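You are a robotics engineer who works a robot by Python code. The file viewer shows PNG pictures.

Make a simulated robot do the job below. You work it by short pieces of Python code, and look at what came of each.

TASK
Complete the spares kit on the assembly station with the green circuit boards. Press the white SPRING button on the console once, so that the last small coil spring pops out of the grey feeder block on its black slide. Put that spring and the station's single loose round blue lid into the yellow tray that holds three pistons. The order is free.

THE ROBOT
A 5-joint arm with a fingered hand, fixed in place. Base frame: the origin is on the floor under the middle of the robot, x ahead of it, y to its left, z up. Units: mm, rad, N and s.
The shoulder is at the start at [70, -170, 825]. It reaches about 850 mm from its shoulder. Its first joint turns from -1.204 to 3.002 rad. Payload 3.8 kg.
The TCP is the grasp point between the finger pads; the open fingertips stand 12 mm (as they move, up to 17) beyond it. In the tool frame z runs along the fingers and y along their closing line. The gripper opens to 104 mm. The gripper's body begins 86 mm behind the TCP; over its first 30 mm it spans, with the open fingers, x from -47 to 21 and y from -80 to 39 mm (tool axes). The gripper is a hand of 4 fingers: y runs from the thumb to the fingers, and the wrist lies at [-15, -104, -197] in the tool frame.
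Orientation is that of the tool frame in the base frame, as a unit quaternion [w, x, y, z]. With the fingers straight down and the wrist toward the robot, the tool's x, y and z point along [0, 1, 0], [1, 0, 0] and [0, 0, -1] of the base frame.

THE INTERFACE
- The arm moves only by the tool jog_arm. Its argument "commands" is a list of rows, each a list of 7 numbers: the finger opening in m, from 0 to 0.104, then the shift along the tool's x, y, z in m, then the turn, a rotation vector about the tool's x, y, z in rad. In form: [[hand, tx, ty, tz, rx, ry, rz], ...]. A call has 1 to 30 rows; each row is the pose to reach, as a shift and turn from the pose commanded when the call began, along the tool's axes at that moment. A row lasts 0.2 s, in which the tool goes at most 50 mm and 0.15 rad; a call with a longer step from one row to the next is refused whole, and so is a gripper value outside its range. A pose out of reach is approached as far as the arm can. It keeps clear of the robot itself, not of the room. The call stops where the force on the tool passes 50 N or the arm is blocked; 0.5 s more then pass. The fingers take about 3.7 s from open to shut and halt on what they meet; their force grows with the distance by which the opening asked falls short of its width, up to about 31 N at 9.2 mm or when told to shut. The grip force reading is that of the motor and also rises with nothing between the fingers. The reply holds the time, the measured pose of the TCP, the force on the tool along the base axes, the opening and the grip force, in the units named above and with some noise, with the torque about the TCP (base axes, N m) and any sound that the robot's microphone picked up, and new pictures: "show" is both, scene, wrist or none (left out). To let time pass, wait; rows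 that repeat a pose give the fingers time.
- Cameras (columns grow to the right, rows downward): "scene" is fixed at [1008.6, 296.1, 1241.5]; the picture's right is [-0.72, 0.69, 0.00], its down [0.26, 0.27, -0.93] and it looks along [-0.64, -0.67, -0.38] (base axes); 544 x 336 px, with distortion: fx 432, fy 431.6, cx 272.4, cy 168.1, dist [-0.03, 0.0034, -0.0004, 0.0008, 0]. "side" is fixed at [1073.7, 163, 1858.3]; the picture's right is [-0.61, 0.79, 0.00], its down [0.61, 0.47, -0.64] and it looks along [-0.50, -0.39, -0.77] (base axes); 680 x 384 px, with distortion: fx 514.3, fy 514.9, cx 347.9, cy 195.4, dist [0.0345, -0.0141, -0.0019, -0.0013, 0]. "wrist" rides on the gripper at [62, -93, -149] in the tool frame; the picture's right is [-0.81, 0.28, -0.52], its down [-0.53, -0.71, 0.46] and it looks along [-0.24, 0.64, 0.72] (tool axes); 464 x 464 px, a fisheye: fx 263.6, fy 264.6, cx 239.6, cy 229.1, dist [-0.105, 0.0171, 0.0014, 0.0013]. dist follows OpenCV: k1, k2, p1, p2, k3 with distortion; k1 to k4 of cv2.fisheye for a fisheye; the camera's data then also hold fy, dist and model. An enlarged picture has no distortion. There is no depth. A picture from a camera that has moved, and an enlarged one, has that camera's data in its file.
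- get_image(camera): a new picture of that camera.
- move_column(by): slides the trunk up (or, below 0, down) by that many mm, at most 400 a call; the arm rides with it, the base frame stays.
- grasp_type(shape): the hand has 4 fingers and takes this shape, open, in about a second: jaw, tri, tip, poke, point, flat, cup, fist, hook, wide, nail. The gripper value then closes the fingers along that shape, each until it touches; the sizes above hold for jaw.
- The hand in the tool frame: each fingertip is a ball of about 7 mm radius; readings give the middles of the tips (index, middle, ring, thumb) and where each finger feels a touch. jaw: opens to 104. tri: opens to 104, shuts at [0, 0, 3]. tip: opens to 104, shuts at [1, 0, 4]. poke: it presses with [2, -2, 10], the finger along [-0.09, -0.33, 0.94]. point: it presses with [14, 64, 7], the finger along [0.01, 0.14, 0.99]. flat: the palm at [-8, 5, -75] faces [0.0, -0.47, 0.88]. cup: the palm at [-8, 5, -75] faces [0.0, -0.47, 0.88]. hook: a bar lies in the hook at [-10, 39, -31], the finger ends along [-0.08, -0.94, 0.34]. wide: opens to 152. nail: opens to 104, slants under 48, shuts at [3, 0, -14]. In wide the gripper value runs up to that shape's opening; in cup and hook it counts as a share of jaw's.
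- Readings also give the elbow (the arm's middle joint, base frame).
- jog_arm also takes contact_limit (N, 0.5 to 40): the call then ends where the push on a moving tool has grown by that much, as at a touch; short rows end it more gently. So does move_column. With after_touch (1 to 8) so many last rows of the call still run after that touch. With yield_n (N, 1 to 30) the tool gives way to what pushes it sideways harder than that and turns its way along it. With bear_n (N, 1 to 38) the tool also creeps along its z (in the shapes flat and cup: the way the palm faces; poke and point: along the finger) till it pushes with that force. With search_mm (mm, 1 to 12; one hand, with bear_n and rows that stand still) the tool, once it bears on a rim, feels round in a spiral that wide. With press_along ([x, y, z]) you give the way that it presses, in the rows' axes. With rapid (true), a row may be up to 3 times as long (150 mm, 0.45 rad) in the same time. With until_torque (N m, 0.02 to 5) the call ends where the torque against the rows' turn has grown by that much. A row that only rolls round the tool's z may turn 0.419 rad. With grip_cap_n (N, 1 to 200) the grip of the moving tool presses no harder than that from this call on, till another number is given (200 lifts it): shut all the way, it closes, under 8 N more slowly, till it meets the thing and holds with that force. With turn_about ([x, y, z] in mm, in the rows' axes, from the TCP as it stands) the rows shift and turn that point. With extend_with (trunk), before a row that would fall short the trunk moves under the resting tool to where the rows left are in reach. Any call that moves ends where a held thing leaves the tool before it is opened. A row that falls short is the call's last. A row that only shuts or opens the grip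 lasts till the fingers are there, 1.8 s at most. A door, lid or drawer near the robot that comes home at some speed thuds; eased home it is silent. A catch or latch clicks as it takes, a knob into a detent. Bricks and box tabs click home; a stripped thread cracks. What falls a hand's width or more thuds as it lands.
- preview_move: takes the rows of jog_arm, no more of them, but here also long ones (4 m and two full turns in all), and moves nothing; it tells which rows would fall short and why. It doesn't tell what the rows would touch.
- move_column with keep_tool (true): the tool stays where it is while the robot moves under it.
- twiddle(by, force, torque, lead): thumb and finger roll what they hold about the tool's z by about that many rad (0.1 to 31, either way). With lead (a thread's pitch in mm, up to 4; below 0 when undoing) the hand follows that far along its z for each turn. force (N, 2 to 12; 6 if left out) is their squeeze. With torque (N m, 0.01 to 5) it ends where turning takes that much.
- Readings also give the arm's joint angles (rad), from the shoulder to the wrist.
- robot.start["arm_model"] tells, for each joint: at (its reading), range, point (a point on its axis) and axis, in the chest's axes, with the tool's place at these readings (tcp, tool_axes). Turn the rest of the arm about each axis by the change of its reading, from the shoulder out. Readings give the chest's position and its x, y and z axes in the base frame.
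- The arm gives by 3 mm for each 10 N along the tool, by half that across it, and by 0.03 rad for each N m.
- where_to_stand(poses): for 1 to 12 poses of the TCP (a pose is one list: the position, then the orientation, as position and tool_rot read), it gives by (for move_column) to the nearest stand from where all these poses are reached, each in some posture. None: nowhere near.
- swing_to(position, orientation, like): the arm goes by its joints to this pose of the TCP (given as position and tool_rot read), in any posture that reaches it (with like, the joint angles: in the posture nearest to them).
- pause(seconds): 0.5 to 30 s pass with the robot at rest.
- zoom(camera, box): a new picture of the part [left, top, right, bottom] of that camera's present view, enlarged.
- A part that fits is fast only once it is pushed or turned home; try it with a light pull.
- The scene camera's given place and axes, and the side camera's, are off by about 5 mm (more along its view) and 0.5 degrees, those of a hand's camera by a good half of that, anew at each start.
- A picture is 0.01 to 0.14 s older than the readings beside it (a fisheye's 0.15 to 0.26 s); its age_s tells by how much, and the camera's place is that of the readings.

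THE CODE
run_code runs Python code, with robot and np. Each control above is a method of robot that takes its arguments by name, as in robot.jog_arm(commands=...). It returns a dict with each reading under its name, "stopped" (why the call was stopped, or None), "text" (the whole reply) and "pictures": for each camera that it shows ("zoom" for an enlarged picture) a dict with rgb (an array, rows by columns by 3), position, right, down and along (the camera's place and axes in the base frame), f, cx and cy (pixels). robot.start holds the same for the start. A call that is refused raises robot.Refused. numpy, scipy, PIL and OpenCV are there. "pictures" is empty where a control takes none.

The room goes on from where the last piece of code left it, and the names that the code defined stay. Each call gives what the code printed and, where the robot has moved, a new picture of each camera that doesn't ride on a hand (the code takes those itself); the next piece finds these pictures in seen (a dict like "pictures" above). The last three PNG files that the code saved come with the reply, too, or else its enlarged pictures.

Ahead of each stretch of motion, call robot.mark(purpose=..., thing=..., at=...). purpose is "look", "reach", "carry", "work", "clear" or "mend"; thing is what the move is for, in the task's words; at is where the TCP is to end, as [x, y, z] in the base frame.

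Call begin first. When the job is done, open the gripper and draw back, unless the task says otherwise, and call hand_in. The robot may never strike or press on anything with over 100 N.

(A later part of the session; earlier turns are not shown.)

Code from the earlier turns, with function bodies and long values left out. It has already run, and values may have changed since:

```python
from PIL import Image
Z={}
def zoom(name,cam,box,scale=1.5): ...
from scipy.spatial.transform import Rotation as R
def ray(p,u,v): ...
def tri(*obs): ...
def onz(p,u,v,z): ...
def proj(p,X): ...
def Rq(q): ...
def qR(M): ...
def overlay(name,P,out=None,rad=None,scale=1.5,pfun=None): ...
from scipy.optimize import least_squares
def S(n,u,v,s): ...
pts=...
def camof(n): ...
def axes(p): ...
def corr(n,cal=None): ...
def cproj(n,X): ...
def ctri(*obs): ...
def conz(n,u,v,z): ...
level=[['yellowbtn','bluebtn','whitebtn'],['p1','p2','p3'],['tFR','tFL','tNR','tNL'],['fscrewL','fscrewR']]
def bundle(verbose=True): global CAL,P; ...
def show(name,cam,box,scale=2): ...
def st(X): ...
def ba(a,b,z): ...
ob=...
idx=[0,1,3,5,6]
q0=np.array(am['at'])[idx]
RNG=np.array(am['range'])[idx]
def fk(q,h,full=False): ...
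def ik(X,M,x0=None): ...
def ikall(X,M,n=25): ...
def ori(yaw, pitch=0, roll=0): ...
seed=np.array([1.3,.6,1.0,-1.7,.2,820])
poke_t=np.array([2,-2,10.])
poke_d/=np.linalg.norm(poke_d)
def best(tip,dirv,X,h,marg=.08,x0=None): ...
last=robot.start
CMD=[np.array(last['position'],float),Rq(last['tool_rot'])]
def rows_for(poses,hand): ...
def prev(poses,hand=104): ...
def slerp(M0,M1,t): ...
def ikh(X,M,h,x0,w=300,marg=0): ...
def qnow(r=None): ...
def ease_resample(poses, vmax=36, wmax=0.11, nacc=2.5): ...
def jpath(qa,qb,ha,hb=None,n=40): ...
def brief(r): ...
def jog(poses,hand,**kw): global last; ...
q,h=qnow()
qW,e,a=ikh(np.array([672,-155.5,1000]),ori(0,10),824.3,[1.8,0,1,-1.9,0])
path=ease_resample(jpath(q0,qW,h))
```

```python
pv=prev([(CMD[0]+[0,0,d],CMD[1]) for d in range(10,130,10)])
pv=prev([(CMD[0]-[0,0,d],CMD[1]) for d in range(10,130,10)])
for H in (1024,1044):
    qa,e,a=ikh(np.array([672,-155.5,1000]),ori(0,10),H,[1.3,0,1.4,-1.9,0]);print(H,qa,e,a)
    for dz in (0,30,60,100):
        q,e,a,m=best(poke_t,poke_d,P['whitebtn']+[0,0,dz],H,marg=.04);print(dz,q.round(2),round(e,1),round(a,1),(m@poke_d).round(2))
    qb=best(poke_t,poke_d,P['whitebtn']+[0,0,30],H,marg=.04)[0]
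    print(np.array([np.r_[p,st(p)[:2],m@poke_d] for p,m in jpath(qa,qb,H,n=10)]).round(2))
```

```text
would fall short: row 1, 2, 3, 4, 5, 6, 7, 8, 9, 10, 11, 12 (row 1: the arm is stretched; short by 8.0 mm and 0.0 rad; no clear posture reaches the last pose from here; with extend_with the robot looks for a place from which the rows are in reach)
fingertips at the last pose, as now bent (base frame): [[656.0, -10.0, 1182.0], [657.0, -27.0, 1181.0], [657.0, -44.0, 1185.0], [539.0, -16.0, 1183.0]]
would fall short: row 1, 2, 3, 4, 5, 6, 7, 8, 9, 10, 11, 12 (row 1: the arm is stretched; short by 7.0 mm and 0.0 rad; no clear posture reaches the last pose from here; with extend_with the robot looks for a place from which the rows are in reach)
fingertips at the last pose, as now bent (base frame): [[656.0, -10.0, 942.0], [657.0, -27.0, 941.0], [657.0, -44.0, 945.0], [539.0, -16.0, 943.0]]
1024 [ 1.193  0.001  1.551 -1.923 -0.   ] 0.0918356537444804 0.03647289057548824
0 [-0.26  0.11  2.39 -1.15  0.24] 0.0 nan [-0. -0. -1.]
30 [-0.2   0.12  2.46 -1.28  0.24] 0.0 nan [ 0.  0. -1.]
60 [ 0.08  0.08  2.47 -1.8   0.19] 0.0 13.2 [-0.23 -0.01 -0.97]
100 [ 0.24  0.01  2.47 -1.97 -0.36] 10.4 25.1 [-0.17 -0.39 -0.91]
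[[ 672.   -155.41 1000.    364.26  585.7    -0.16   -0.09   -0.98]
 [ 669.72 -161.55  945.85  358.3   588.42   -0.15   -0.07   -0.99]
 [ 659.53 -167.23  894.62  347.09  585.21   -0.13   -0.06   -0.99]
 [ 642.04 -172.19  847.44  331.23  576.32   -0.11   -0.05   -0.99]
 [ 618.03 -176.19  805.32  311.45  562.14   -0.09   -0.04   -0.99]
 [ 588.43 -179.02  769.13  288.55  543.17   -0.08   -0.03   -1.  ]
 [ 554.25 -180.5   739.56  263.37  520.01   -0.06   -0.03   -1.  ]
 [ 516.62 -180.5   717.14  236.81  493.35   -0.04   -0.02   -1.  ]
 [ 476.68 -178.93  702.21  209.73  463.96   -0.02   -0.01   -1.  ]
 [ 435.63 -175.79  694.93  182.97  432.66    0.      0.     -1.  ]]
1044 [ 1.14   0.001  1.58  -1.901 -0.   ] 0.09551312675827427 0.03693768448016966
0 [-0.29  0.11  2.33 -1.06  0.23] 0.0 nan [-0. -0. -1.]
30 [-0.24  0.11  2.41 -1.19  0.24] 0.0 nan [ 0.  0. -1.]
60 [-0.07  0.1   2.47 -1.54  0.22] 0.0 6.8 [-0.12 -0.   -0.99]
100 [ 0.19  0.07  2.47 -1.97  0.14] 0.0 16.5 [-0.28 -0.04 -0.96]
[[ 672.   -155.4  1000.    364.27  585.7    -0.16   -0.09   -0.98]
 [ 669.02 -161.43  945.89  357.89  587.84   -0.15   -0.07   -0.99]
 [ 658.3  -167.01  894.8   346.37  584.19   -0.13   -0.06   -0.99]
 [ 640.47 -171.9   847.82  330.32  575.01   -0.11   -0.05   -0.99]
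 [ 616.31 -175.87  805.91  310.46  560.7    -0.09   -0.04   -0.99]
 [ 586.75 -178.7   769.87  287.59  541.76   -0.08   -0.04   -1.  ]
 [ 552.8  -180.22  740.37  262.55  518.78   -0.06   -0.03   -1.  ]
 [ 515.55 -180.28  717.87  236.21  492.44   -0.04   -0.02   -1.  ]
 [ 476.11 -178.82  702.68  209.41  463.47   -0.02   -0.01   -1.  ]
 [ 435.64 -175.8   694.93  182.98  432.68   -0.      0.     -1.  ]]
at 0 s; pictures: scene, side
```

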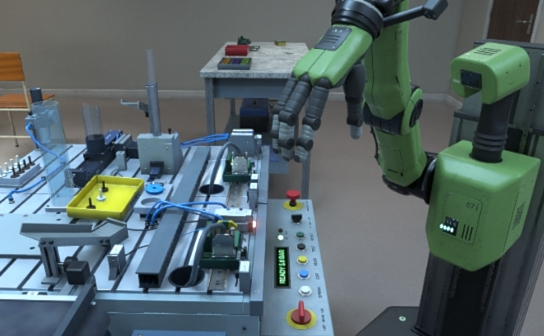

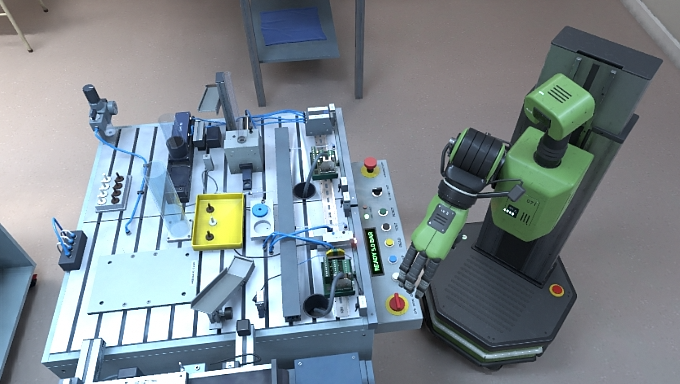

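```python
from scipy.interpolate import CubicSpline, make_interp_spline, BSpline
# obstacles as boxes in station coordinates (a,b,z)
OB={'table':([-380,516,0],[370,1250,779]),'console':([-200,375,0],[345,520,650]),'switch':([258,423,640],[305,470,686]),
'estop':([-170,410,640],[-110,470,705]),'link1':([315,537,770],[350,560,818]),'link23':([-30,535,770],[60,560,818]),
'board2':([190,553,770],[305,635,835]),'cable2':([270,580,770],[350,650,882]),'valve':([105,533,770],[150,640,820]),
'board1':([-140,548,770],[-50,630,835]),'cable1':([-95,575,770],[0,660,900]),'hoses':([100,580,770],[160,790,855]),
'duct':([-265,688,770],[360,728,804]),'feeder':([-200,766,770],[-124,857,875]),'guide':([-125,790,770],[-112,828,813]),
'tube':([-165,798,770],[-139,824,1093]),'pillar':([-290,830,770],[-230,880,1000]),'bigtube':([28,946,770],[92,1010,1012]),'captube':([-212,960,770],[-148,1024,942]),
'capmod':([-300,955,770],[-20,1030,830]),'chute':([170,800,770],[330,930,880])}
def handpts(ylo=-68,yhi=74,zlow=-12):
    g=[(x,y,z,0) for x in (-47,-12,24) for y in (ylo,0,yhi) for z in (zlow,-45,-86)]
    g+=[(x,y,-116,0) for x in (-47,-12,21) for y in (-80,-20,39)]
    g+=[(-15,-60,-140,42),(-15,-85,-172,45),(-15,-104,-197,48),(-15,-137,-241,65),(62,-93,-149,28)]
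    return np.array(g,float)
def clear(q,h,hp,skip=()):
    p,m,js=fk(q,h,True);X=p+hp[:,:3]@m.T;r=hp[:,3]
    for a,b in ((js[1],js[2]),(js[2],js[3])):
        X=np.r_[X,np.linspace(a,b,8)];r=np.r_[r,[60]*8]
    s=st(X);out=[]
    for k,(lo,hi) in OB.items():
        if k in skip: continue
        d=np.linalg.norm(np.maximum(0,np.maximum(np.array(lo)-s,s-np.array(hi))),axis=1)-r
        out.append((round(float(d.min())),k))
    return min(out)
def bez(W,n=40):
    from math import comb
    W=np.array(W,float);k=len(W)-1
    return np.array([sum(comb(k,i)*t**i*(1-t)**(k-i)*W[i] for i in range(k+1)) for t in np.linspace(0,1,n)])
def follow(Xs,qa,qb,h,marg=.03,wo=1.):
    # joint path through the positions Xs, as smooth as can be, from qa to qb
    n=len(Xs);lo=RNG[:,0]+marg;hi=RNG[:,1]-marg
    Ma,Mb=fk(qa,h)[1],fk(qb,h)[1];qs=[np.array(qa)]
    s=np.r_[0,np.cumsum(np.linalg.norm(np.diff(Xs,axis=0),axis=1))];s/=s[-1]
    for X,t in zip(Xs[1:-1],s[1:-1]):
        Mt=slerp(Ma,Mb,t);qt=qa+(qb-qa)*t
        def f(q):
            p,m=fk(q,h);return np.r_[p-X,10*wo*R.from_matrix(m@Mt.T).as_rotvec(),1*(q-qt)]
        qs.append(least_squares(f,np.clip(qs[-1],lo+1e-6,hi-1e-6),bounds=(lo,hi)).x)
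    return np.array(qs+[qb])
H=1054.3
qa,e,a=ikh(np.array([672,-155.5,1000]),ori(0,10),H,[1.3,0,1.4,-1.9,0])
qb,e,a,m=best(poke_t,poke_d,P['whitebtn']+[0,0,40],H,marg=.05)
pb=fk(qb,H)[0]
Xs=bez([fk(qa,H)[0],[540,-160,950],[450,-170,800],pb],20)
qs=follow(Xs,qa,qb,H)
for q,X in zip(qs,Xs):
    p,m=fk(q,H);print(p.round(0),np.linalg.norm(p-X).round(1),q.round(2),m[:,2].round(2),clear(q,H,handpts(-55,41)))
Xsp=P['pocket']+[0,0,12]
for yaw in (-35,-45,-55):
    for roll in (-25,-15,-8,0,8):
        x,e=ik(Xsp,ori(yaw,0,roll),seed);print('spring',yaw,roll,x.round(2),round(e,1),clear(x[:5],x[5],handpts(-55,45),skip=('table',)))
```

```text
[ 672. -155. 1000.] 0.0 [ 1.11  0.    1.59 -1.89 -0.  ] [ 0.17 -0.   -0.98] (117, 'valve')
[ 652. -156.  991.] 0.0 [ 1.06  0.    1.71 -1.94  0.01] [ 0.18  0.   -0.98] (110, 'valve')
[ 632. -157.  981.] 0.0 [ 1.    0.01  1.82 -1.98  0.01] [ 0.19  0.01 -0.98] (104, 'cable2')
[ 613. -158.  969.] 0.0 [ 0.91  0.01  1.95 -1.98  0.02] [ 0.24  0.01 -0.97] (98, 'cable2')
[ 595. -159.  957.] 0.0 [ 0.84  0.01  2.06 -1.98  0.03] [ 0.27  0.01 -0.96] (87, 'cable2')
[ 577. -160.  943.] 0.0 [ 0.77  0.01  2.15 -1.98  0.04] [ 0.29  0.01 -0.96] (78, 'cable2')
[ 561. -161.  928.] 0.0 [ 0.7   0.02  2.23 -1.98  0.05] [ 0.3   0.01 -0.95] (69, 'cable2')
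[ 545. -162.  912.] 0.0 [ 0.63  0.02  2.29 -1.98  0.06] [ 0.3   0.01 -0.95] (57, 'cable2')
[ 530. -163.  895.] 0.0 [ 0.57  0.03  2.34 -1.98  0.07] [ 0.29  0.02 -0.96] (52, 'cable2')
[ 516. -165.  878.] 0.0 [ 0.51  0.03  2.38 -1.98  0.08] [ 0.27  0.02 -0.96] (55, 'cable2')
[ 503. -166.  861.] 0.0 [ 0.43  0.04  2.42 -1.94  0.09] [ 0.27  0.02 -0.96] (51, 'board2')
[ 491. -167.  843.] 0.0 [ 0.34  0.05  2.46 -1.88  0.11] [ 0.28  0.02 -0.96] (40, 'board2')
[ 481. -168.  825.] 0.0 [ 0.26  0.05  2.48 -1.82  0.12] [ 0.28  0.02 -0.96] (37, 'board2')
[ 471. -169.  807.] 0.1 [ 0.21  0.06  2.48 -1.81  0.13] [ 0.24  0.02 -0.97] (41, 'board2')
[ 462. -171.  789.] 0.1 [ 0.15  0.06  2.48 -1.77  0.14] [ 0.22  0.02 -0.97] (30, 'table')
[ 455. -172.  771.] 0.1 [ 0.08  0.07  2.48 -1.69  0.16] [ 0.23  0.02 -0.97] (17, 'table')
[ 448. -173.  753.] 0.1 [-0.03  0.08  2.48 -1.55  0.18] [ 0.26  0.03 -0.96] (18, 'table')
[ 443. -174.  737.] 0.0 [-0.14  0.1   2.47 -1.36  0.21] [ 0.33  0.04 -0.94] (22, 'table')
[ 439. -175.  720.] 0.0 [-0.2   0.11  2.45 -1.27  0.23] [ 0.33  0.04 -0.94] (24, 'table')
[ 436. -176.  705.] 0.0 [-0.24  0.11  2.41 -1.19  0.24] [ 0.34  0.05 -0.94] (26, 'table')
spring -35 -25 [  1.12   0.82   1.25  -1.8   -0.18 857.1 ] 0.0 (-60, 'cable1')
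spring -35 -15 [  1.4    0.8    1.07  -1.84  -0.23 789.96] 0.0 (-60, 'cable1')
spring -35 -8 [  1.57   0.79   0.92  -1.84  -0.23 756.76] 0.0 (-60, 'cable1')
spring -35 0 [  1.75   0.79   0.74  -1.81  -0.21 727.02] 0.0 (-60, 'cable1')
spring -35 8 [  1.92   0.79   0.54  -1.75  -0.18 705.63] 0.0 (-48, 'cable1')
spring -45 -25 [  0.8    0.81   1.26  -1.66   0.15 992.42] 0.0 (-53, 'cable1')
spring -45 -15 [  1.21   0.82   1.16  -1.83  -0.   848.09] 0.0 (-60, 'cable1')
spring -45 -8 [  1.4    0.81   1.05  -1.85  -0.03 797.89] 0.0 (-60, 'cable1')
spring -45 0 [  1.59   0.8    0.91  -1.84  -0.02 753.08] 0.0 (-60, 'cable1')
spring -45 8 [  1.77   0.8    0.75  -1.81  -0.   716.35] 0.0 (-60, 'cable1')
spring -55 -25 [   0.69    0.8     1.22   -1.61    0.37 1057.53] 21.0 (-26, 'cable1')
spring -55 -15 [  0.99   0.82   1.2   -1.78   0.26 929.62] 0.0 (-60, 'cable1')
spring -55 -8 [  1.22   0.83   1.14  -1.85   0.2  850.95] 0.0 (-60, 'cable1')
spring -55 0 [  1.43   0.82   1.03  -1.87   0.18 789.61] 0.0 (-60, 'cable1')
spring -55 8 [  1.61   0.81   0.92  -1.86   0.18 740.16] 0.0 (-60, 'cable1')
at 0 s; pictures: none, as the robot has not moved
```

```python
def ikyaw(X,pitch,roll,h,x0=None):
    def f(x):
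        p,m=fk(x[:5],h);return np.r_[p-X,300*R.from_matrix(m@ori(x[5],pitch,roll).T).as_rotvec()]
    lo=np.r_[RNG[:,0],-180];hi=np.r_[RNG[:,1],180]
    s=least_squares(f,np.clip([.8,.7,1.2,-1.6,.4,-50] if x0 is None else x0,lo+1e-6,hi-1e-6),bounds=(lo,hi),x_scale=[1,1,1,1,1,57]);return s.x,np.linalg.norm(s.fun)
for H in (1054,1104,1154):
  for nm,X,rolls in [('spring',Xsp,(0,-10,-20,-25,-30)),('lid',P['lid'],(0,-10,-20)),('trayS',ba(15,855,805),(0,-20,-25,-30)),('trayL',ba(85,853,800),(0,-10))]:
    for roll in rolls:
        x,e=ikyaw(X,0,roll,H);js=fk(x[:5],H,True)[2]
        print(H,nm,roll,x.round(2),round(e,1),'elbow',st(js[2]).round(0),clear(x[:5],H,handpts(-55,50),skip=('table',)),clear(x[:5],H,handpts()[-5:]))
```

```text
1054 spring 0 [  0.76   0.79   1.13  -1.7    1.03 -87.96] 0.0 elbow [-110.  473.  902.] (-18, 'cable1') (-18, 'cable1')
1054 spring -10 [  0.77   0.79   1.12  -1.64   0.68 -70.54] 0.0 elbow [-107.  473.  902.] (-18, 'cable1') (-18, 'cable1')
1054 spring -20 [  0.73   0.78   1.18  -1.59   0.38 -53.64] 0.0 elbow [-111.  468.  894.] (-26, 'cable1') (-26, 'cable1')
1054 spring -25 [  0.69   0.78   1.22  -1.55   0.25 -45.9 ] 0.0 elbow [-115.  464.  888.] (-31, 'cable1') (-31, 'cable1')
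1054 spring -30 [  0.64   0.79   1.28  -1.52   0.14 -38.67] 0.0 elbow [-122.  459.  880.] (-34, 'cable1') (-34, 'cable1')
1054 lid 0 [  0.75   0.64   1.38  -1.76   0.81 -67.01] 0.0 elbow [-67. 461. 876.] (-17, 'cable1') (-17, 'cable1')
1054 lid -10 [  0.76   0.63   1.37  -1.72   0.48 -50.47] 0.0 elbow [-63. 461. 876.] (-18, 'cable1') (-18, 'cable1')
1054 lid -20 [  0.73   0.62   1.42  -1.66   0.18 -34.32] 0.0 elbow [-65. 455. 867.] (-18, 'cable1') (-18, 'cable1')
1054 trayS 0 [  0.98   0.67   0.86  -1.39   0.61 -62.06] 0.0 elbow [-50. 487. 931.] (-7, 'cable1') (-7, 'cable1')
1054 trayS -20 [  0.94   0.65   0.92  -1.32   0.02 -32.29] 0.0 elbow [-47. 482. 919.] (-15, 'cable1') (-15, 'cable1')
1054 trayS -25 [  0.9    0.64   0.97  -1.31  -0.09 -26.06] 0.0 elbow [-51. 478. 910.] (-20, 'cable1') (-20, 'cable1')
1054 trayS -30 [  0.86   0.65   1.04  -1.28  -0.19 -20.3 ] 0.0 elbow [-56. 473. 899.] (-25, 'cable1') (-25, 'cable1')
1054 trayL 0 [  1.05   0.57   0.78  -1.3    0.46 -50.39] 0.0 elbow [-13. 485. 937.] (-2, 'cable1') (-2, 'cable1')
1054 trayL -10 [  1.06   0.55   0.77  -1.27   0.15 -35.15] 0.0 elbow [ -9. 485. 938.] (0, 'cable1') (0, 'cable1')
1104 spring 0 [  0.69   0.76   1.07  -1.59   1.09 -88.2 ] 0.0 elbow [-110.  463.  935.] (0, 'feeder') (1, 'cable1')
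1104 spring -10 [  0.7    0.76   1.07  -1.54   0.74 -70.56] 0.0 elbow [-108.  464.  935.] (0, 'cable1') (0, 'cable1')
1104 spring -20 [  0.65   0.76   1.13  -1.48   0.43 -53.03] 0.0 elbow [-113.  458.  926.] (-7, 'cable1') (-7, 'cable1')
1104 spring -25 [  0.61   0.76   1.17  -1.44   0.29 -44.86] 0.0 elbow [-118.  453.  920.] (-11, 'cable1') (-11, 'cable1')
1104 spring -30 [  0.56   0.76   1.23  -1.4    0.18 -37.15] 0.0 elbow [-126.  447.  913.] (-14, 'cable1') (-14, 'cable1')
1104 lid 0 [  0.67   0.62   1.34  -1.66   0.86 -67.09] 0.0 elbow [-73. 448. 906.] (1, 'cable1') (1, 'cable1')
1104 lid -10 [  0.68   0.61   1.33  -1.61   0.53 -50.41] 0.0 elbow [-69. 448. 906.] (1, 'cable1') (1, 'cable1')
1104 lid -20 [  0.64   0.61   1.38  -1.55   0.22 -33.76] 0.0 elbow [-73. 442. 898.] (0, 'cable1') (0, 'cable1')
1104 trayS 0 [  0.92   0.65   0.79  -1.28   0.65 -62.26] 0.0 elbow [-50. 480. 964.] (17, 'cable1') (17, 'cable1')
1104 trayS -20 [  0.88   0.63   0.85  -1.21   0.06 -32.03] 0.0 elbow [-48. 475. 953.] (9, 'cable1') (9, 'cable1')
1104 trayS -25 [  0.84   0.63   0.91  -1.19  -0.06 -25.56] 0.0 elbow [-53. 470. 943.] (3, 'cable1') (3, 'cable1')
1104 trayS -30 [  0.79   0.63   0.98  -1.16  -0.16 -19.5 ] 0.0 elbow [-59. 464. 932.] (-6, 'cable1') (-6, 'cable1')
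1104 trayL 0 [  1.     0.55   0.7   -1.18   0.49 -50.36] 0.0 elbow [-13. 479. 972.] (11, 'hoses') (23, 'cable1')
1104 trayL -10 [  1.01   0.54   0.69  -1.15   0.17 -35.06] 0.0 elbow [ -8. 479. 973.] (3, 'hoses') (25, 'cable1')
1154 spring 0 [  0.64   0.74   1.    -1.46   1.11 -86.37] 0.0 elbow [-109.  454.  969.] (0, 'feeder') (21, 'cable1')
1154 spring -10 [  0.64   0.73   0.99  -1.4    0.76 -68.67] 0.0 elbow [-107.  454.  969.] (0, 'feeder') (21, 'cable1')
1154 spring -20 [  0.59   0.73   1.06  -1.34   0.44 -50.75] 0.0 elbow [-113.  448.  961.] (9, 'feeder') (14, 'cable1')
1154 spring -25 [  0.55   0.73   1.11  -1.3    0.31 -42.28] 0.0 elbow [-119.  442.  954.] (10, 'cable1') (10, 'cable1')
1154 spring -30 [  0.5    0.74   1.17  -1.26   0.19 -34.19] 0.0 elbow [-128.  435.  947.] (4, 'cable1') (4, 'cable1')
1154 lid 0 [  0.6    0.6    1.28  -1.53   0.89 -65.71] 0.0 elbow [-78. 435. 939.] (13, 'hoses') (21, 'cable1')
1154 lid -10 [  0.61   0.59   1.27  -1.48   0.55 -48.99] 0.0 elbow [-74. 435. 939.] (19, 'duct') (21, 'cable1')
1154 lid -20 [  0.57   0.59   1.32  -1.42   0.24 -32.02] 0.0 elbow [-78. 428. 932.] (15, 'duct') (16, 'cable1')
1154 trayS 0 [  0.89   0.62   0.67  -1.13   0.66 -60.86] 0.0 elbow [ -46.  476. 1005.] (37, 'bigtube') (43, 'cable1')
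1154 trayS -20 [  0.85   0.61   0.74  -1.06   0.06 -30.6 ] 0.0 elbow [-46. 469. 992.] (33, 'cable1') (33, 'cable1')
1154 trayS -25 [  0.8    0.61   0.81  -1.05  -0.05 -24.01] 0.0 elbow [-51. 463. 981.] (25, 'cable1') (25, 'cable1')
1154 trayS -30 [  0.75   0.61   0.88  -1.02  -0.15 -17.78] 0.0 elbow [-58. 457. 970.] (16, 'cable1') (16, 'cable1')
1154 trayL 0 [  0.99   0.53   0.54  -1.01   0.48 -48.85] 0.0 elbow [  -8.  477. 1018.] (10, 'hoses') (47, 'hoses')
1154 trayL -10 [  1.     0.52   0.53  -0.98   0.17 -33.59] 0.0 elbow [  -4.  476. 1020.] (3, 'hoses') (45, 'hoses')
at 0 s; pictures: none, as the robot has not moved
```

```python
show('sc_arm','scene',[300,0,480,215])
show('sc_cab','scene',[190,130,270,200])
show('sd_cab','side',[285,135,350,205])
for H in (1184,1224):
  for nm,X,rolls in [('spring',Xsp,(-15,-20,-25)),('lid',P['lid'],(0,-10)),('trayS',ba(15,855,805),(-15,-20,-25)),('trayL',ba(85,853,800),(0,)),('trayL2',ba(20,853,800),(0,))]:
    for roll in rolls:
        x,e=ikyaw(X,0,roll,H);js=fk(x[:5],H,True)[2]
        print(H,nm,roll,x.round(2),round(e,1),'elbow',st(js[2]).round(0),clear(x[:5],H,handpts(-55,50),skip=('table',)),clear(x[:5],H,handpts()[-5:]))
```

```text
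sc_arm 662.0 113.8 260.2 (333, 544, 3)
sc_cab 2049.0 473.3 181.2 (333, 544, 3)
sd_cab 2834.4 507.3 332.0 (385, 680, 3)
1184 spring -15 [  0.6    0.71   0.96  -1.28   0.59 -57.54] 0.0 elbow [-107.  447.  988.] (2, 'feeder') (30, 'cable1')
1184 spring -20 [  0.57   0.71   1.    -1.24   0.44 -48.64] 0.0 elbow [-112.  442.  983.] (11, 'feeder') (26, 'cable1')
1184 spring -25 [  0.52   0.71   1.05  -1.2    0.3  -40.06] 0.0 elbow [-119.  436.  976.] (15, 'feeder') (20, 'cable1')
1184 lid 0 [  0.56   0.59   1.23  -1.44   0.89 -64.23] 0.0 elbow [-79. 428. 961.] (15, 'hoses') (31, 'cable1')
1184 lid -10 [  0.57   0.58   1.23  -1.4    0.55 -47.56] 0.0 elbow [-75. 428. 961.] (19, 'duct') (31, 'cable1')
1184 trayS -15 [  0.89   0.59   0.59  -0.96   0.17 -36.05] 0.0 elbow [ -38.  472. 1029.] (42, 'bigtube') (49, 'cable1')
1184 trayS -20 [  0.85   0.59   0.65  -0.95   0.05 -29.16] 0.0 elbow [ -42.  467. 1019.] (41, 'bigtube') (41, 'hoses')
1184 trayS -25 [  0.79   0.59   0.72  -0.94  -0.06 -22.61] 0.0 elbow [ -47.  461. 1008.] (32, 'hoses') (32, 'hoses')
1184 trayL 0 [  1.04   0.52   0.35  -0.85   0.43 -46.55] 0.0 elbow [  -0.  480. 1060.] (9, 'hoses') (48, 'hoses')
1184 trayL2 0 [  0.89   0.6    0.56  -1.     0.63 -58.39] 0.0 elbow [ -39.  474. 1032.] (39, 'bigtube') (48, 'cable1')
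1224 spring -15 [  0.58   0.68   0.86  -1.13   0.56 -53.93] 0.0 elbow [-103.  441. 1020.] (4, 'feeder') (37, 'cable1')
1224 spring -20 [  0.54   0.68   0.91  -1.1    0.41 -45.06] 0.0 elbow [-108.  436. 1014.] (12, 'guide') (32, 'cable1')
1224 spring -25 [  0.5    0.68   0.96  -1.06   0.28 -36.45] 0.0 elbow [-115.  429. 1007.] (10, 'feeder') (25, 'cable1')
1224 lid 0 [  0.53   0.57   1.15  -1.31   0.88 -61.62] 0.0 elbow [-79. 420. 992.] (17, 'hoses') (45, 'cable1')
1224 lid -10 [  0.54   0.56   1.14  -1.27   0.54 -45.07] 0.0 elbow [-75. 420. 992.] (19, 'duct') (45, 'cable1')
1224 trayS -15 [  0.96   0.57   0.31  -0.73   0.09 -32.29] 0.0 elbow [ -24.  478. 1086.] (42, 'bigtube') (50, 'hoses')
1224 trayS -20 [  0.89   0.57   0.43  -0.76  -0.   -26.27] 0.0 elbow [ -30.  470. 1067.] (40, 'bigtube') (42, 'hoses')
1224 trayS -25 [  0.82   0.57   0.54  -0.77  -0.1  -20.13] 0.0 elbow [ -37.  462. 1051.] (33, 'hoses') (33, 'hoses')
1224 trayL 0 [  1.05   0.51   0.18  -0.67   0.41 -44.6 ] 9.8 elbow [   5.  480. 1103.] (0, 'hoses') (51, 'hoses')
1224 trayL2 0 [  1.03   0.58   0.17  -0.69   0.49 -52.56] 0.6 elbow [ -20.  485. 1104.] (41, 'bigtube') (64, 'cable1')
at 0 s; pictures: sc_arm.png, sc_cab.png, sd_cab.png
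```

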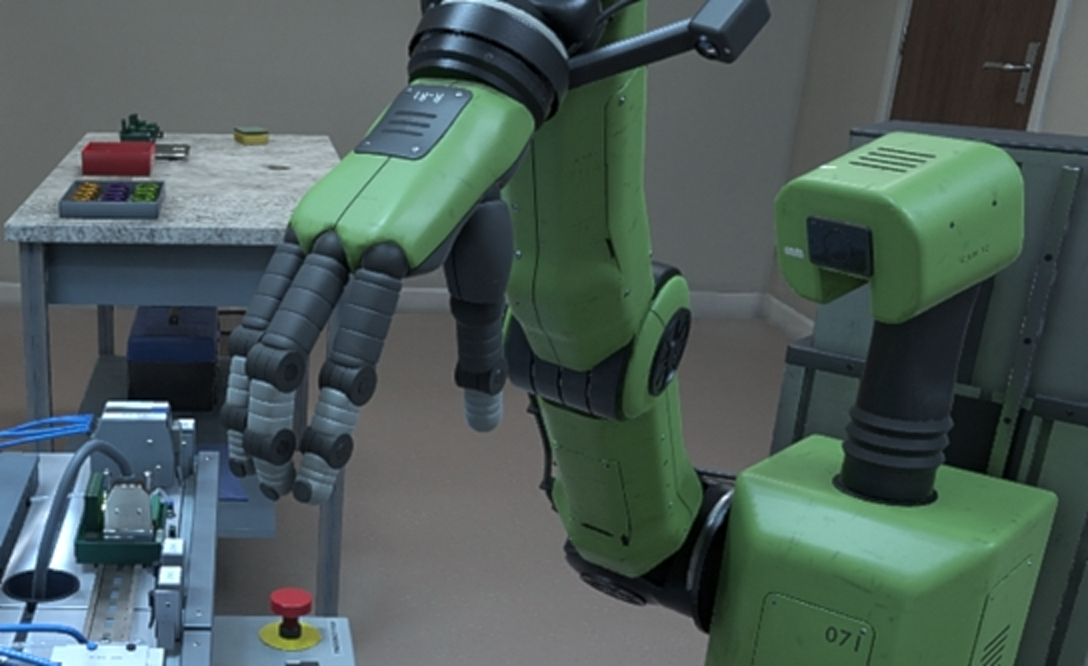

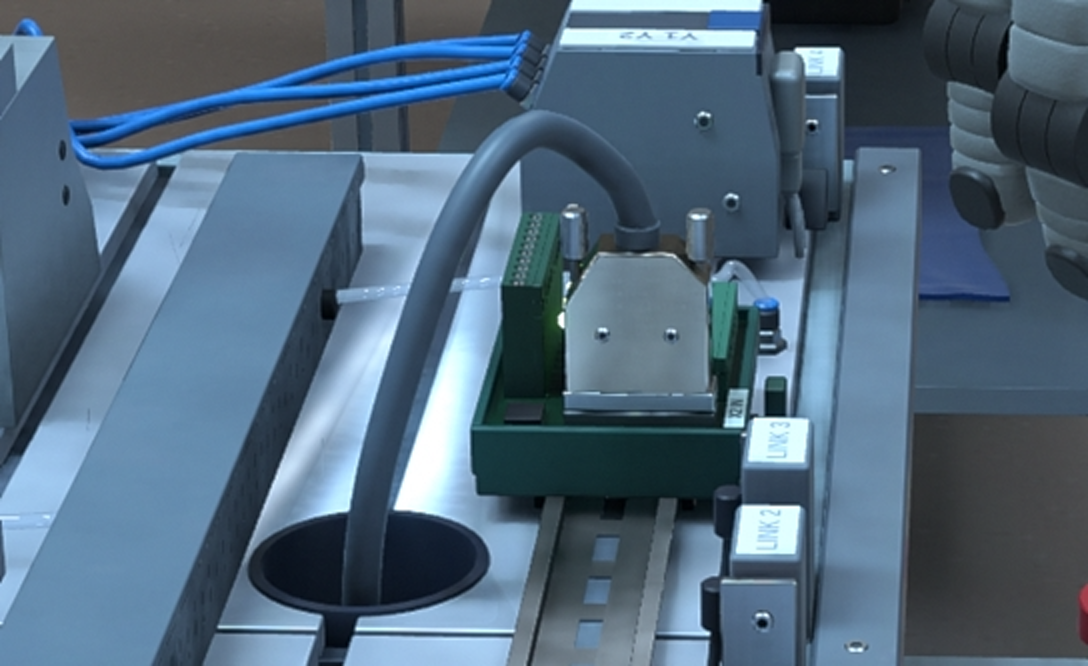

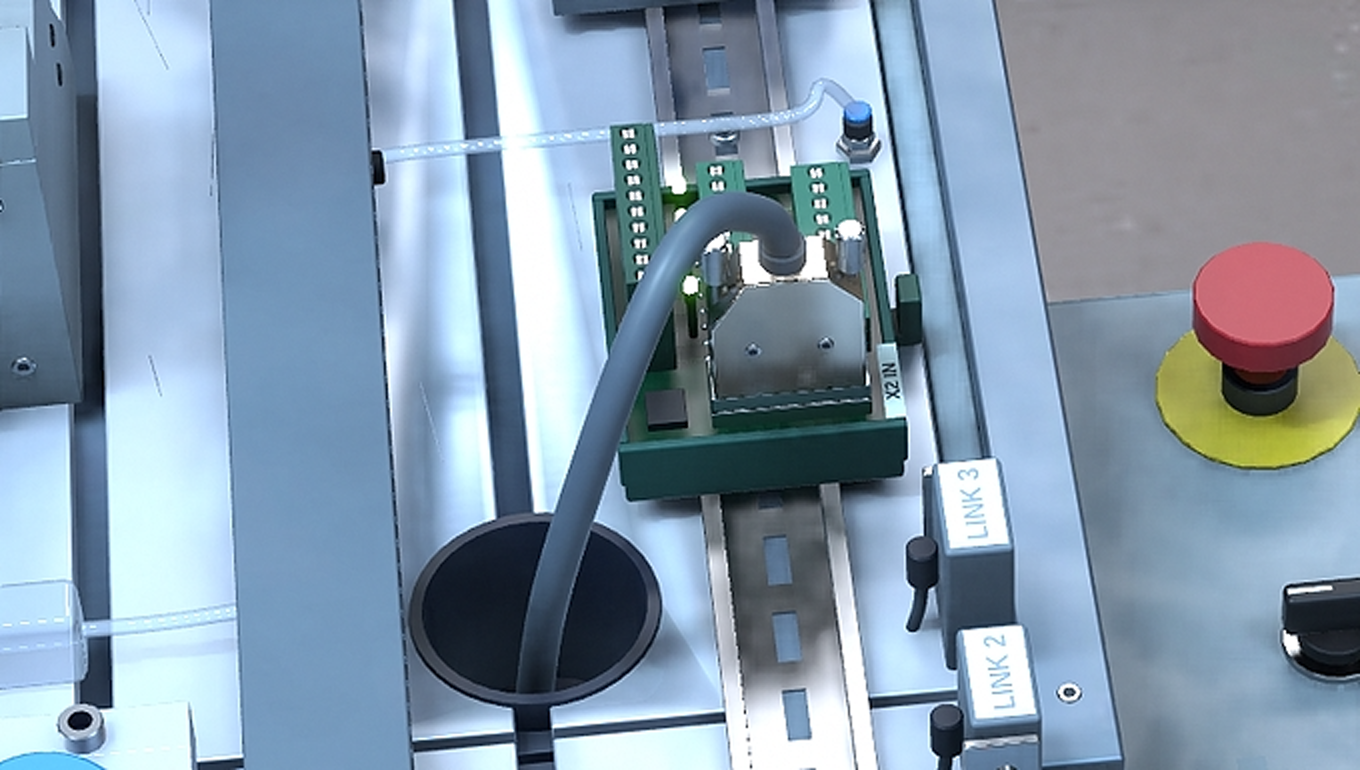

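```python
print([ (h,ikh(np.array([672,-155.5,1000]),ori(0,10),h,[1.3,0,1.4,-1.9,0])[0].round(2)[3]) for h in range(824,1200,60)])
robot.mark(purpose='reach',thing='white SPRING button',at=[436,-175,700])
last=robot.grasp_type(shape='poke');brief(last)
jog(path,104)
last=robot.move_column(by=360,keep_tool=True);brief(last)
```

```text
[(824, np.float64(-1.92)), (884, np.float64(-1.97)), (944, np.float64(-1.98)), (1004, np.float64(-1.94)), (1064, np.float64(-1.88)), (1124, np.float64(-1.78)), (1184, np.float64(-1.66))]
time: 1.6
position: [598.5, -16.6, 1063.6]
tool_rot: [0.0, 0.708, 0.706, 0.0]
force: [0.3, -0.4, 0.0]
ft_torque: [0.01, -0.02, 0.02]
width: 0.2
grasp_force: 0.1
shape: poke
fingertips: [[-0.7, 11.8, 5.7], [-8.8, -4.3, -44.8], [-24.7, -6.8, -49.9], [38.1, 39.6, -31.1]]
joint angles: [2.217, -0.227, 0.0, 0.333, 0.0, -1.904, 0.227]
chest position: [1.1, -0.5, 824.3]
time: 3.5
position: [671.6, -154.8, 1000.6]
tool_rot: [0.064, 0.703, 0.706, 0.062]
force: [-0.4, -0.2, 0.6]
ft_torque: [-0.01, -0.01, 0.0]
width: 0.2
grasp_force: 0.1
shape: poke
fingertips: [[1.7, 0.3, 3.7], [-9.4, -4.0, -47.2], [-24.8, -6.9, -54.8], [6.9, -3.8, -40.0]]
joint angles: [1.796, 0.0, 0.0, 0.935, 0.0, -1.909, -0.003]
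joints allow a turn about the tool's z of: [0.0, 0.0]
chest position: [1.2, -0.5, 824.3]
aim [ 672.  -155.5 1000. ] rot err [-0.003 -0.004  0.004]
time: 5.9
position: [672.4, -154.9, 1001.2]
tool_rot: [0.063, 0.703, 0.706, 0.061]
force: [-0.4, -0.5, 0.6]
ft_torque: [0.0, -0.09, 0.0]
width: 0.2
grasp_force: 0.1
shape: poke
fingertips: [[1.7, 0.3, 3.7], [-9.4, -4.0, -47.2], [-24.8, -6.9, -54.8], [6.2, -3.9, -41.1]]
joint angles: [1.742, 0.0, 0.0, 1.009, 0.0, -1.93, -0.003]
out of reach, approached as far as the arm can: row 1
chest position: [-0.1, 0.6, 839.4]
at 6 s; pictures: scene, side
```

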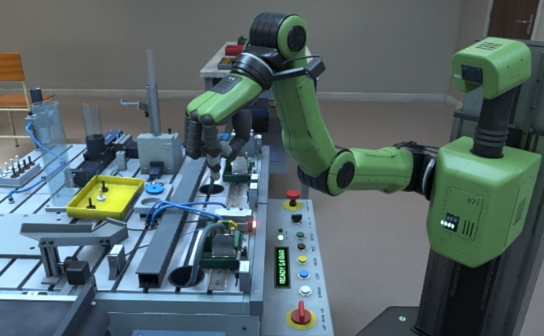

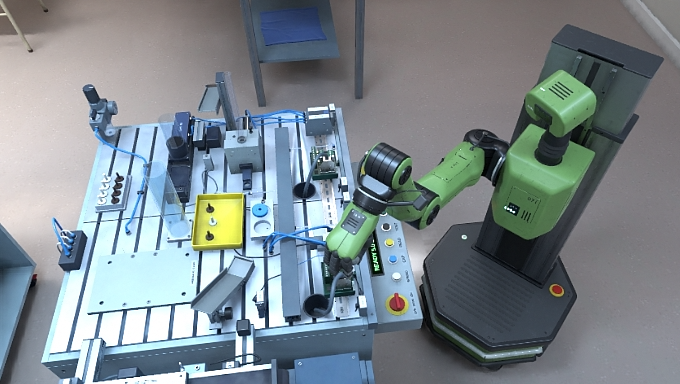

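```python
print(last['text']);print(last['stopped'])
q,h=qnow();print(fk(q,h)[0],last['position'])
CMD[:]=fk(q,h)
pv=prev([fk(np.r_[q[:3],j,q[4]],h) for j in np.arange(-1.93,-2.04,-.01)])
def tipsW(r=None):
    r=r or last;return np.array(r['position'])+np.array(r['fingertips'])@Rq(r['tool_rot']).T
def wshot(name):
    w=robot.get_image(camera='wrist')['pictures']['wrist']; Z[name]=w
    Image.fromarray(w['rgb']).resize((928,928),Image.LANCZOS).save(name+'.png')
wshot('w1')
Z['sc']=robot.start['pictures']['scene'];Z['sd']=robot.start['pictures']['side']
def look(name,X,half,ref=None,scale=2,marks=None,rad=None):
    cam=['scene','side','wrist'][camof(name)]
    u,v=cproj(ref or name[:2],X)[0];hh,ww=Z[ref or name[:2]]['rgb'].shape[:2]
    asp=ww/hh
    box=[max(0,u-half*asp),max(0,v-half),min(ww,u+half*asp),min(hh,v+half)]
    show(name,cam,[int(round(b)) for b in box],scale)
    if marks is not None: overlay(name,marks,rad=rad,scale=scale,pfun=cproj)
T1=tipsW()
look('sc_t1',T1[0],28,marks=T1[:1],rad=7)
look('w1_t',T1[0],50,marks=T1[:1],rad=7)
```

```text
time: 5.9
position: [672.4, -154.9, 1001.2]
tool_rot: [0.063, 0.703, 0.706, 0.061]
force: [-0.4, -0.5, 0.6]
ft_torque: [0.0, -0.09, 0.0]
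width: 0.2
grasp_force: 0.1
shape: poke
fingertips: [[1.7, 0.3, 3.7], [-9.4, -4.0, -47.2], [-24.8, -6.9, -54.8], [6.2, -3.9, -41.1]]
joint angles: [1.742, 0.0, 0.0, 1.009, 0.0, -1.93, -0.003]
elbow: [398.2, -170.1, 928.9]
out of reach, approached as far as the arm can: row 1
trunk travel left (down, up): [-292.0, 648.0]
chest position: [-0.1, 0.6, 839.4]
chest axes: [[1.0, 0.0, -0.0002], [0.0, 1.0, 0.0002], [0.0002, -0.0002, 1.0]]
None
[ 673.143 -155.016 1001.409] [672.4, -154.9, 1001.2]
would fall short: row 11, 12 (row 11: joint 4 at its end (1 is at the shoulder); short by 4.0 mm and 0.017 rad; the last pose is in reach with the trunk moved by -50.0 mm; with extend_with the robot looks for a place from which the rows are in reach)
fingertips at the last pose, as now bent (base frame): [[652.0, -153.0, 983.0], [645.0, -164.0, 1033.0], [642.0, -180.0, 1041.0], [646.0, -149.0, 1027.0]]
sc_t1 2561.2 613.0 131.1 (333, 544, 3)
w1_t 1128.4 253.9 9.2 (464, 464, 3)
at 6 s; pictures: scene, side, w1.png, sc_t1.png, w1_t.png
```

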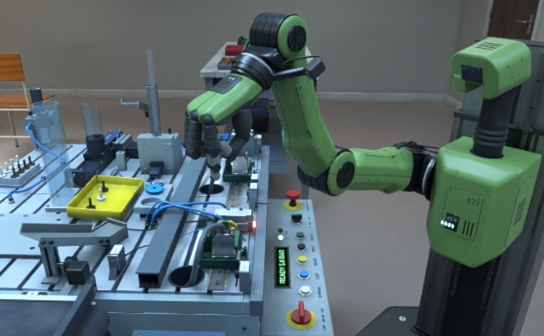

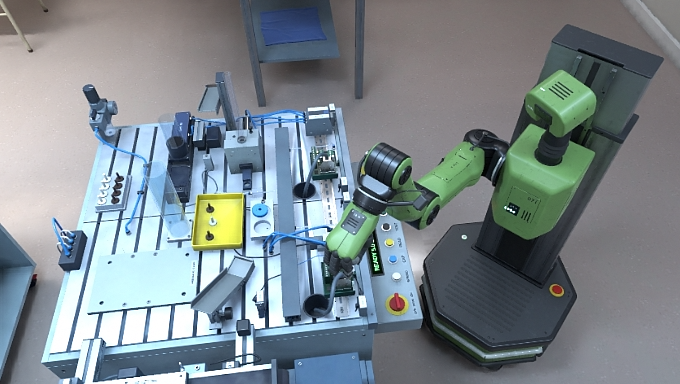

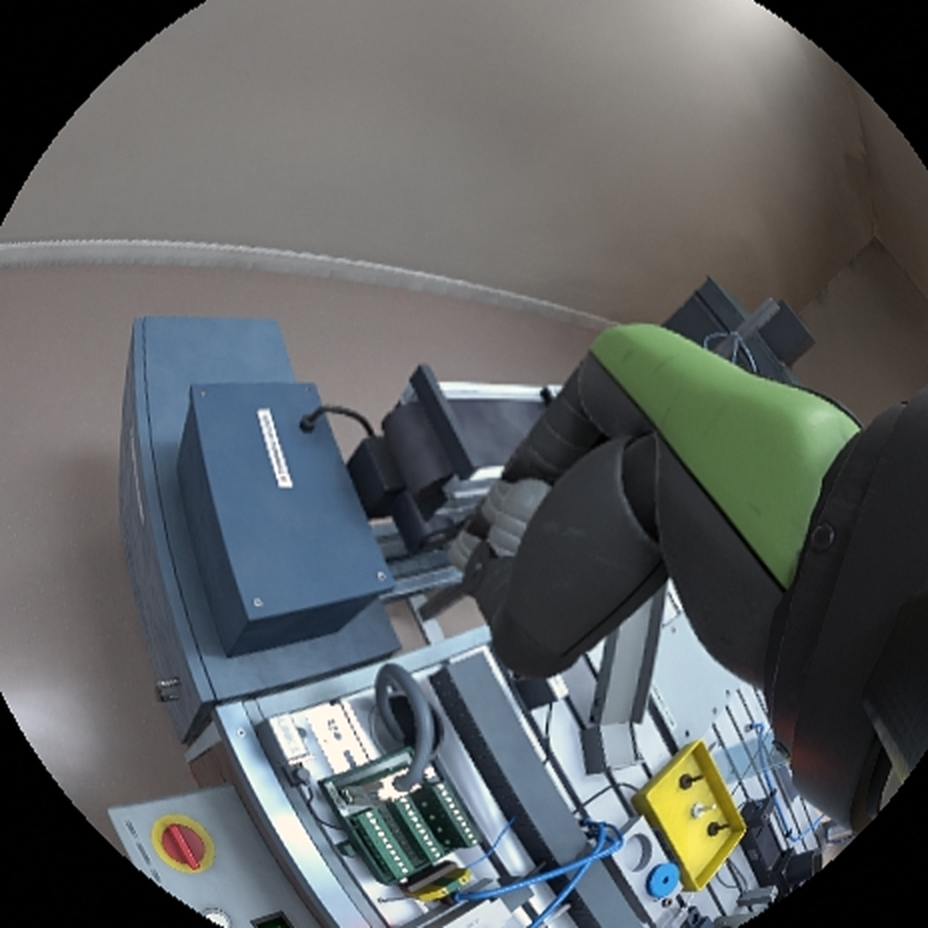

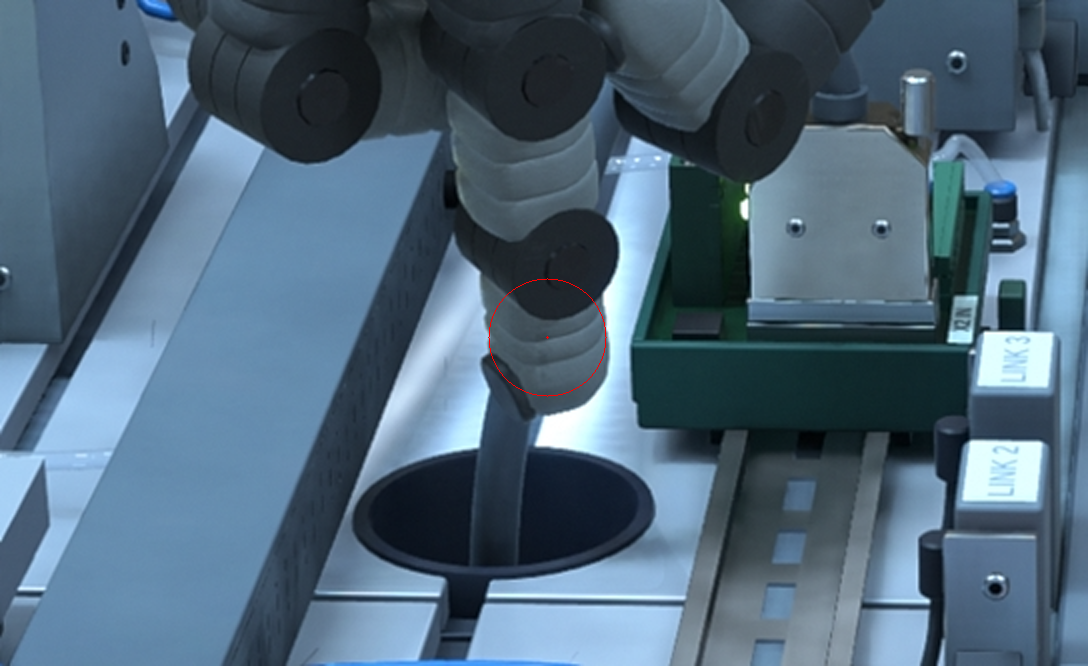

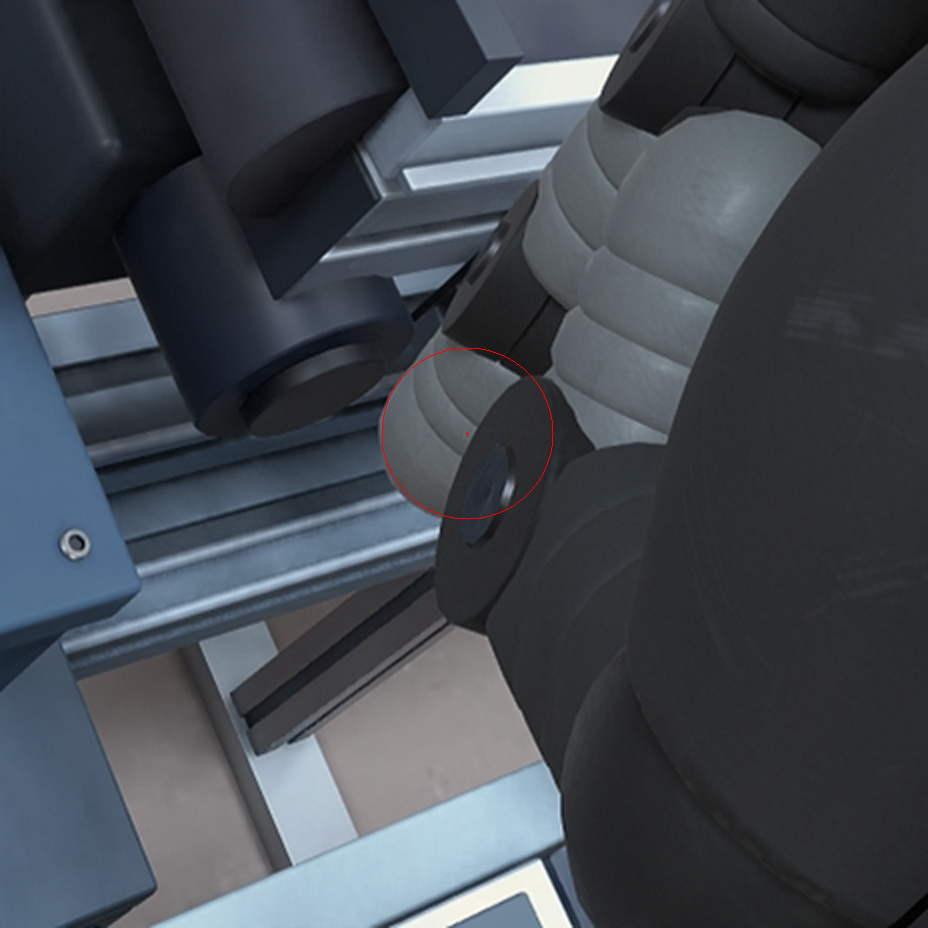

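```python
look('w1_lid',P['lid'],24,scale=2)
look('w1_box',(P['boxR']+P['rail'])/2+[20,-20,0],55,scale=2)
last=robot.move_column(by=345,keep_tool=True);brief(last)
```

```text
w1_lid 601.0 -136.5 -586.6 (464, 464, 3)
w1_box 658.6 578.2 -114.3 (464, 464, 3)
time: 8.6
position: [672.4, -155.0, 1001.0]
tool_rot: [0.063, 0.703, 0.706, 0.061]
force: [0.7, -0.3, -0.3]
ft_torque: [0.03, 0.04, -0.01]
width: 0.2
grasp_force: 0.0
shape: poke
fingertips: [[1.7, 0.3, 3.7], [-9.4, -4.0, -47.2], [-24.8, -6.9, -54.8], [6.2, -3.9, -41.1]]
joint angles: [1.731, 0.0, 0.0, 1.021, 0.0, -1.932, -0.003]
out of reach, approached as far as the arm can: row 1
chest position: [-0.1, 0.9, 840.2]
at 9 s; pictures: scene, side, w1_lid.png, w1_box.png
```

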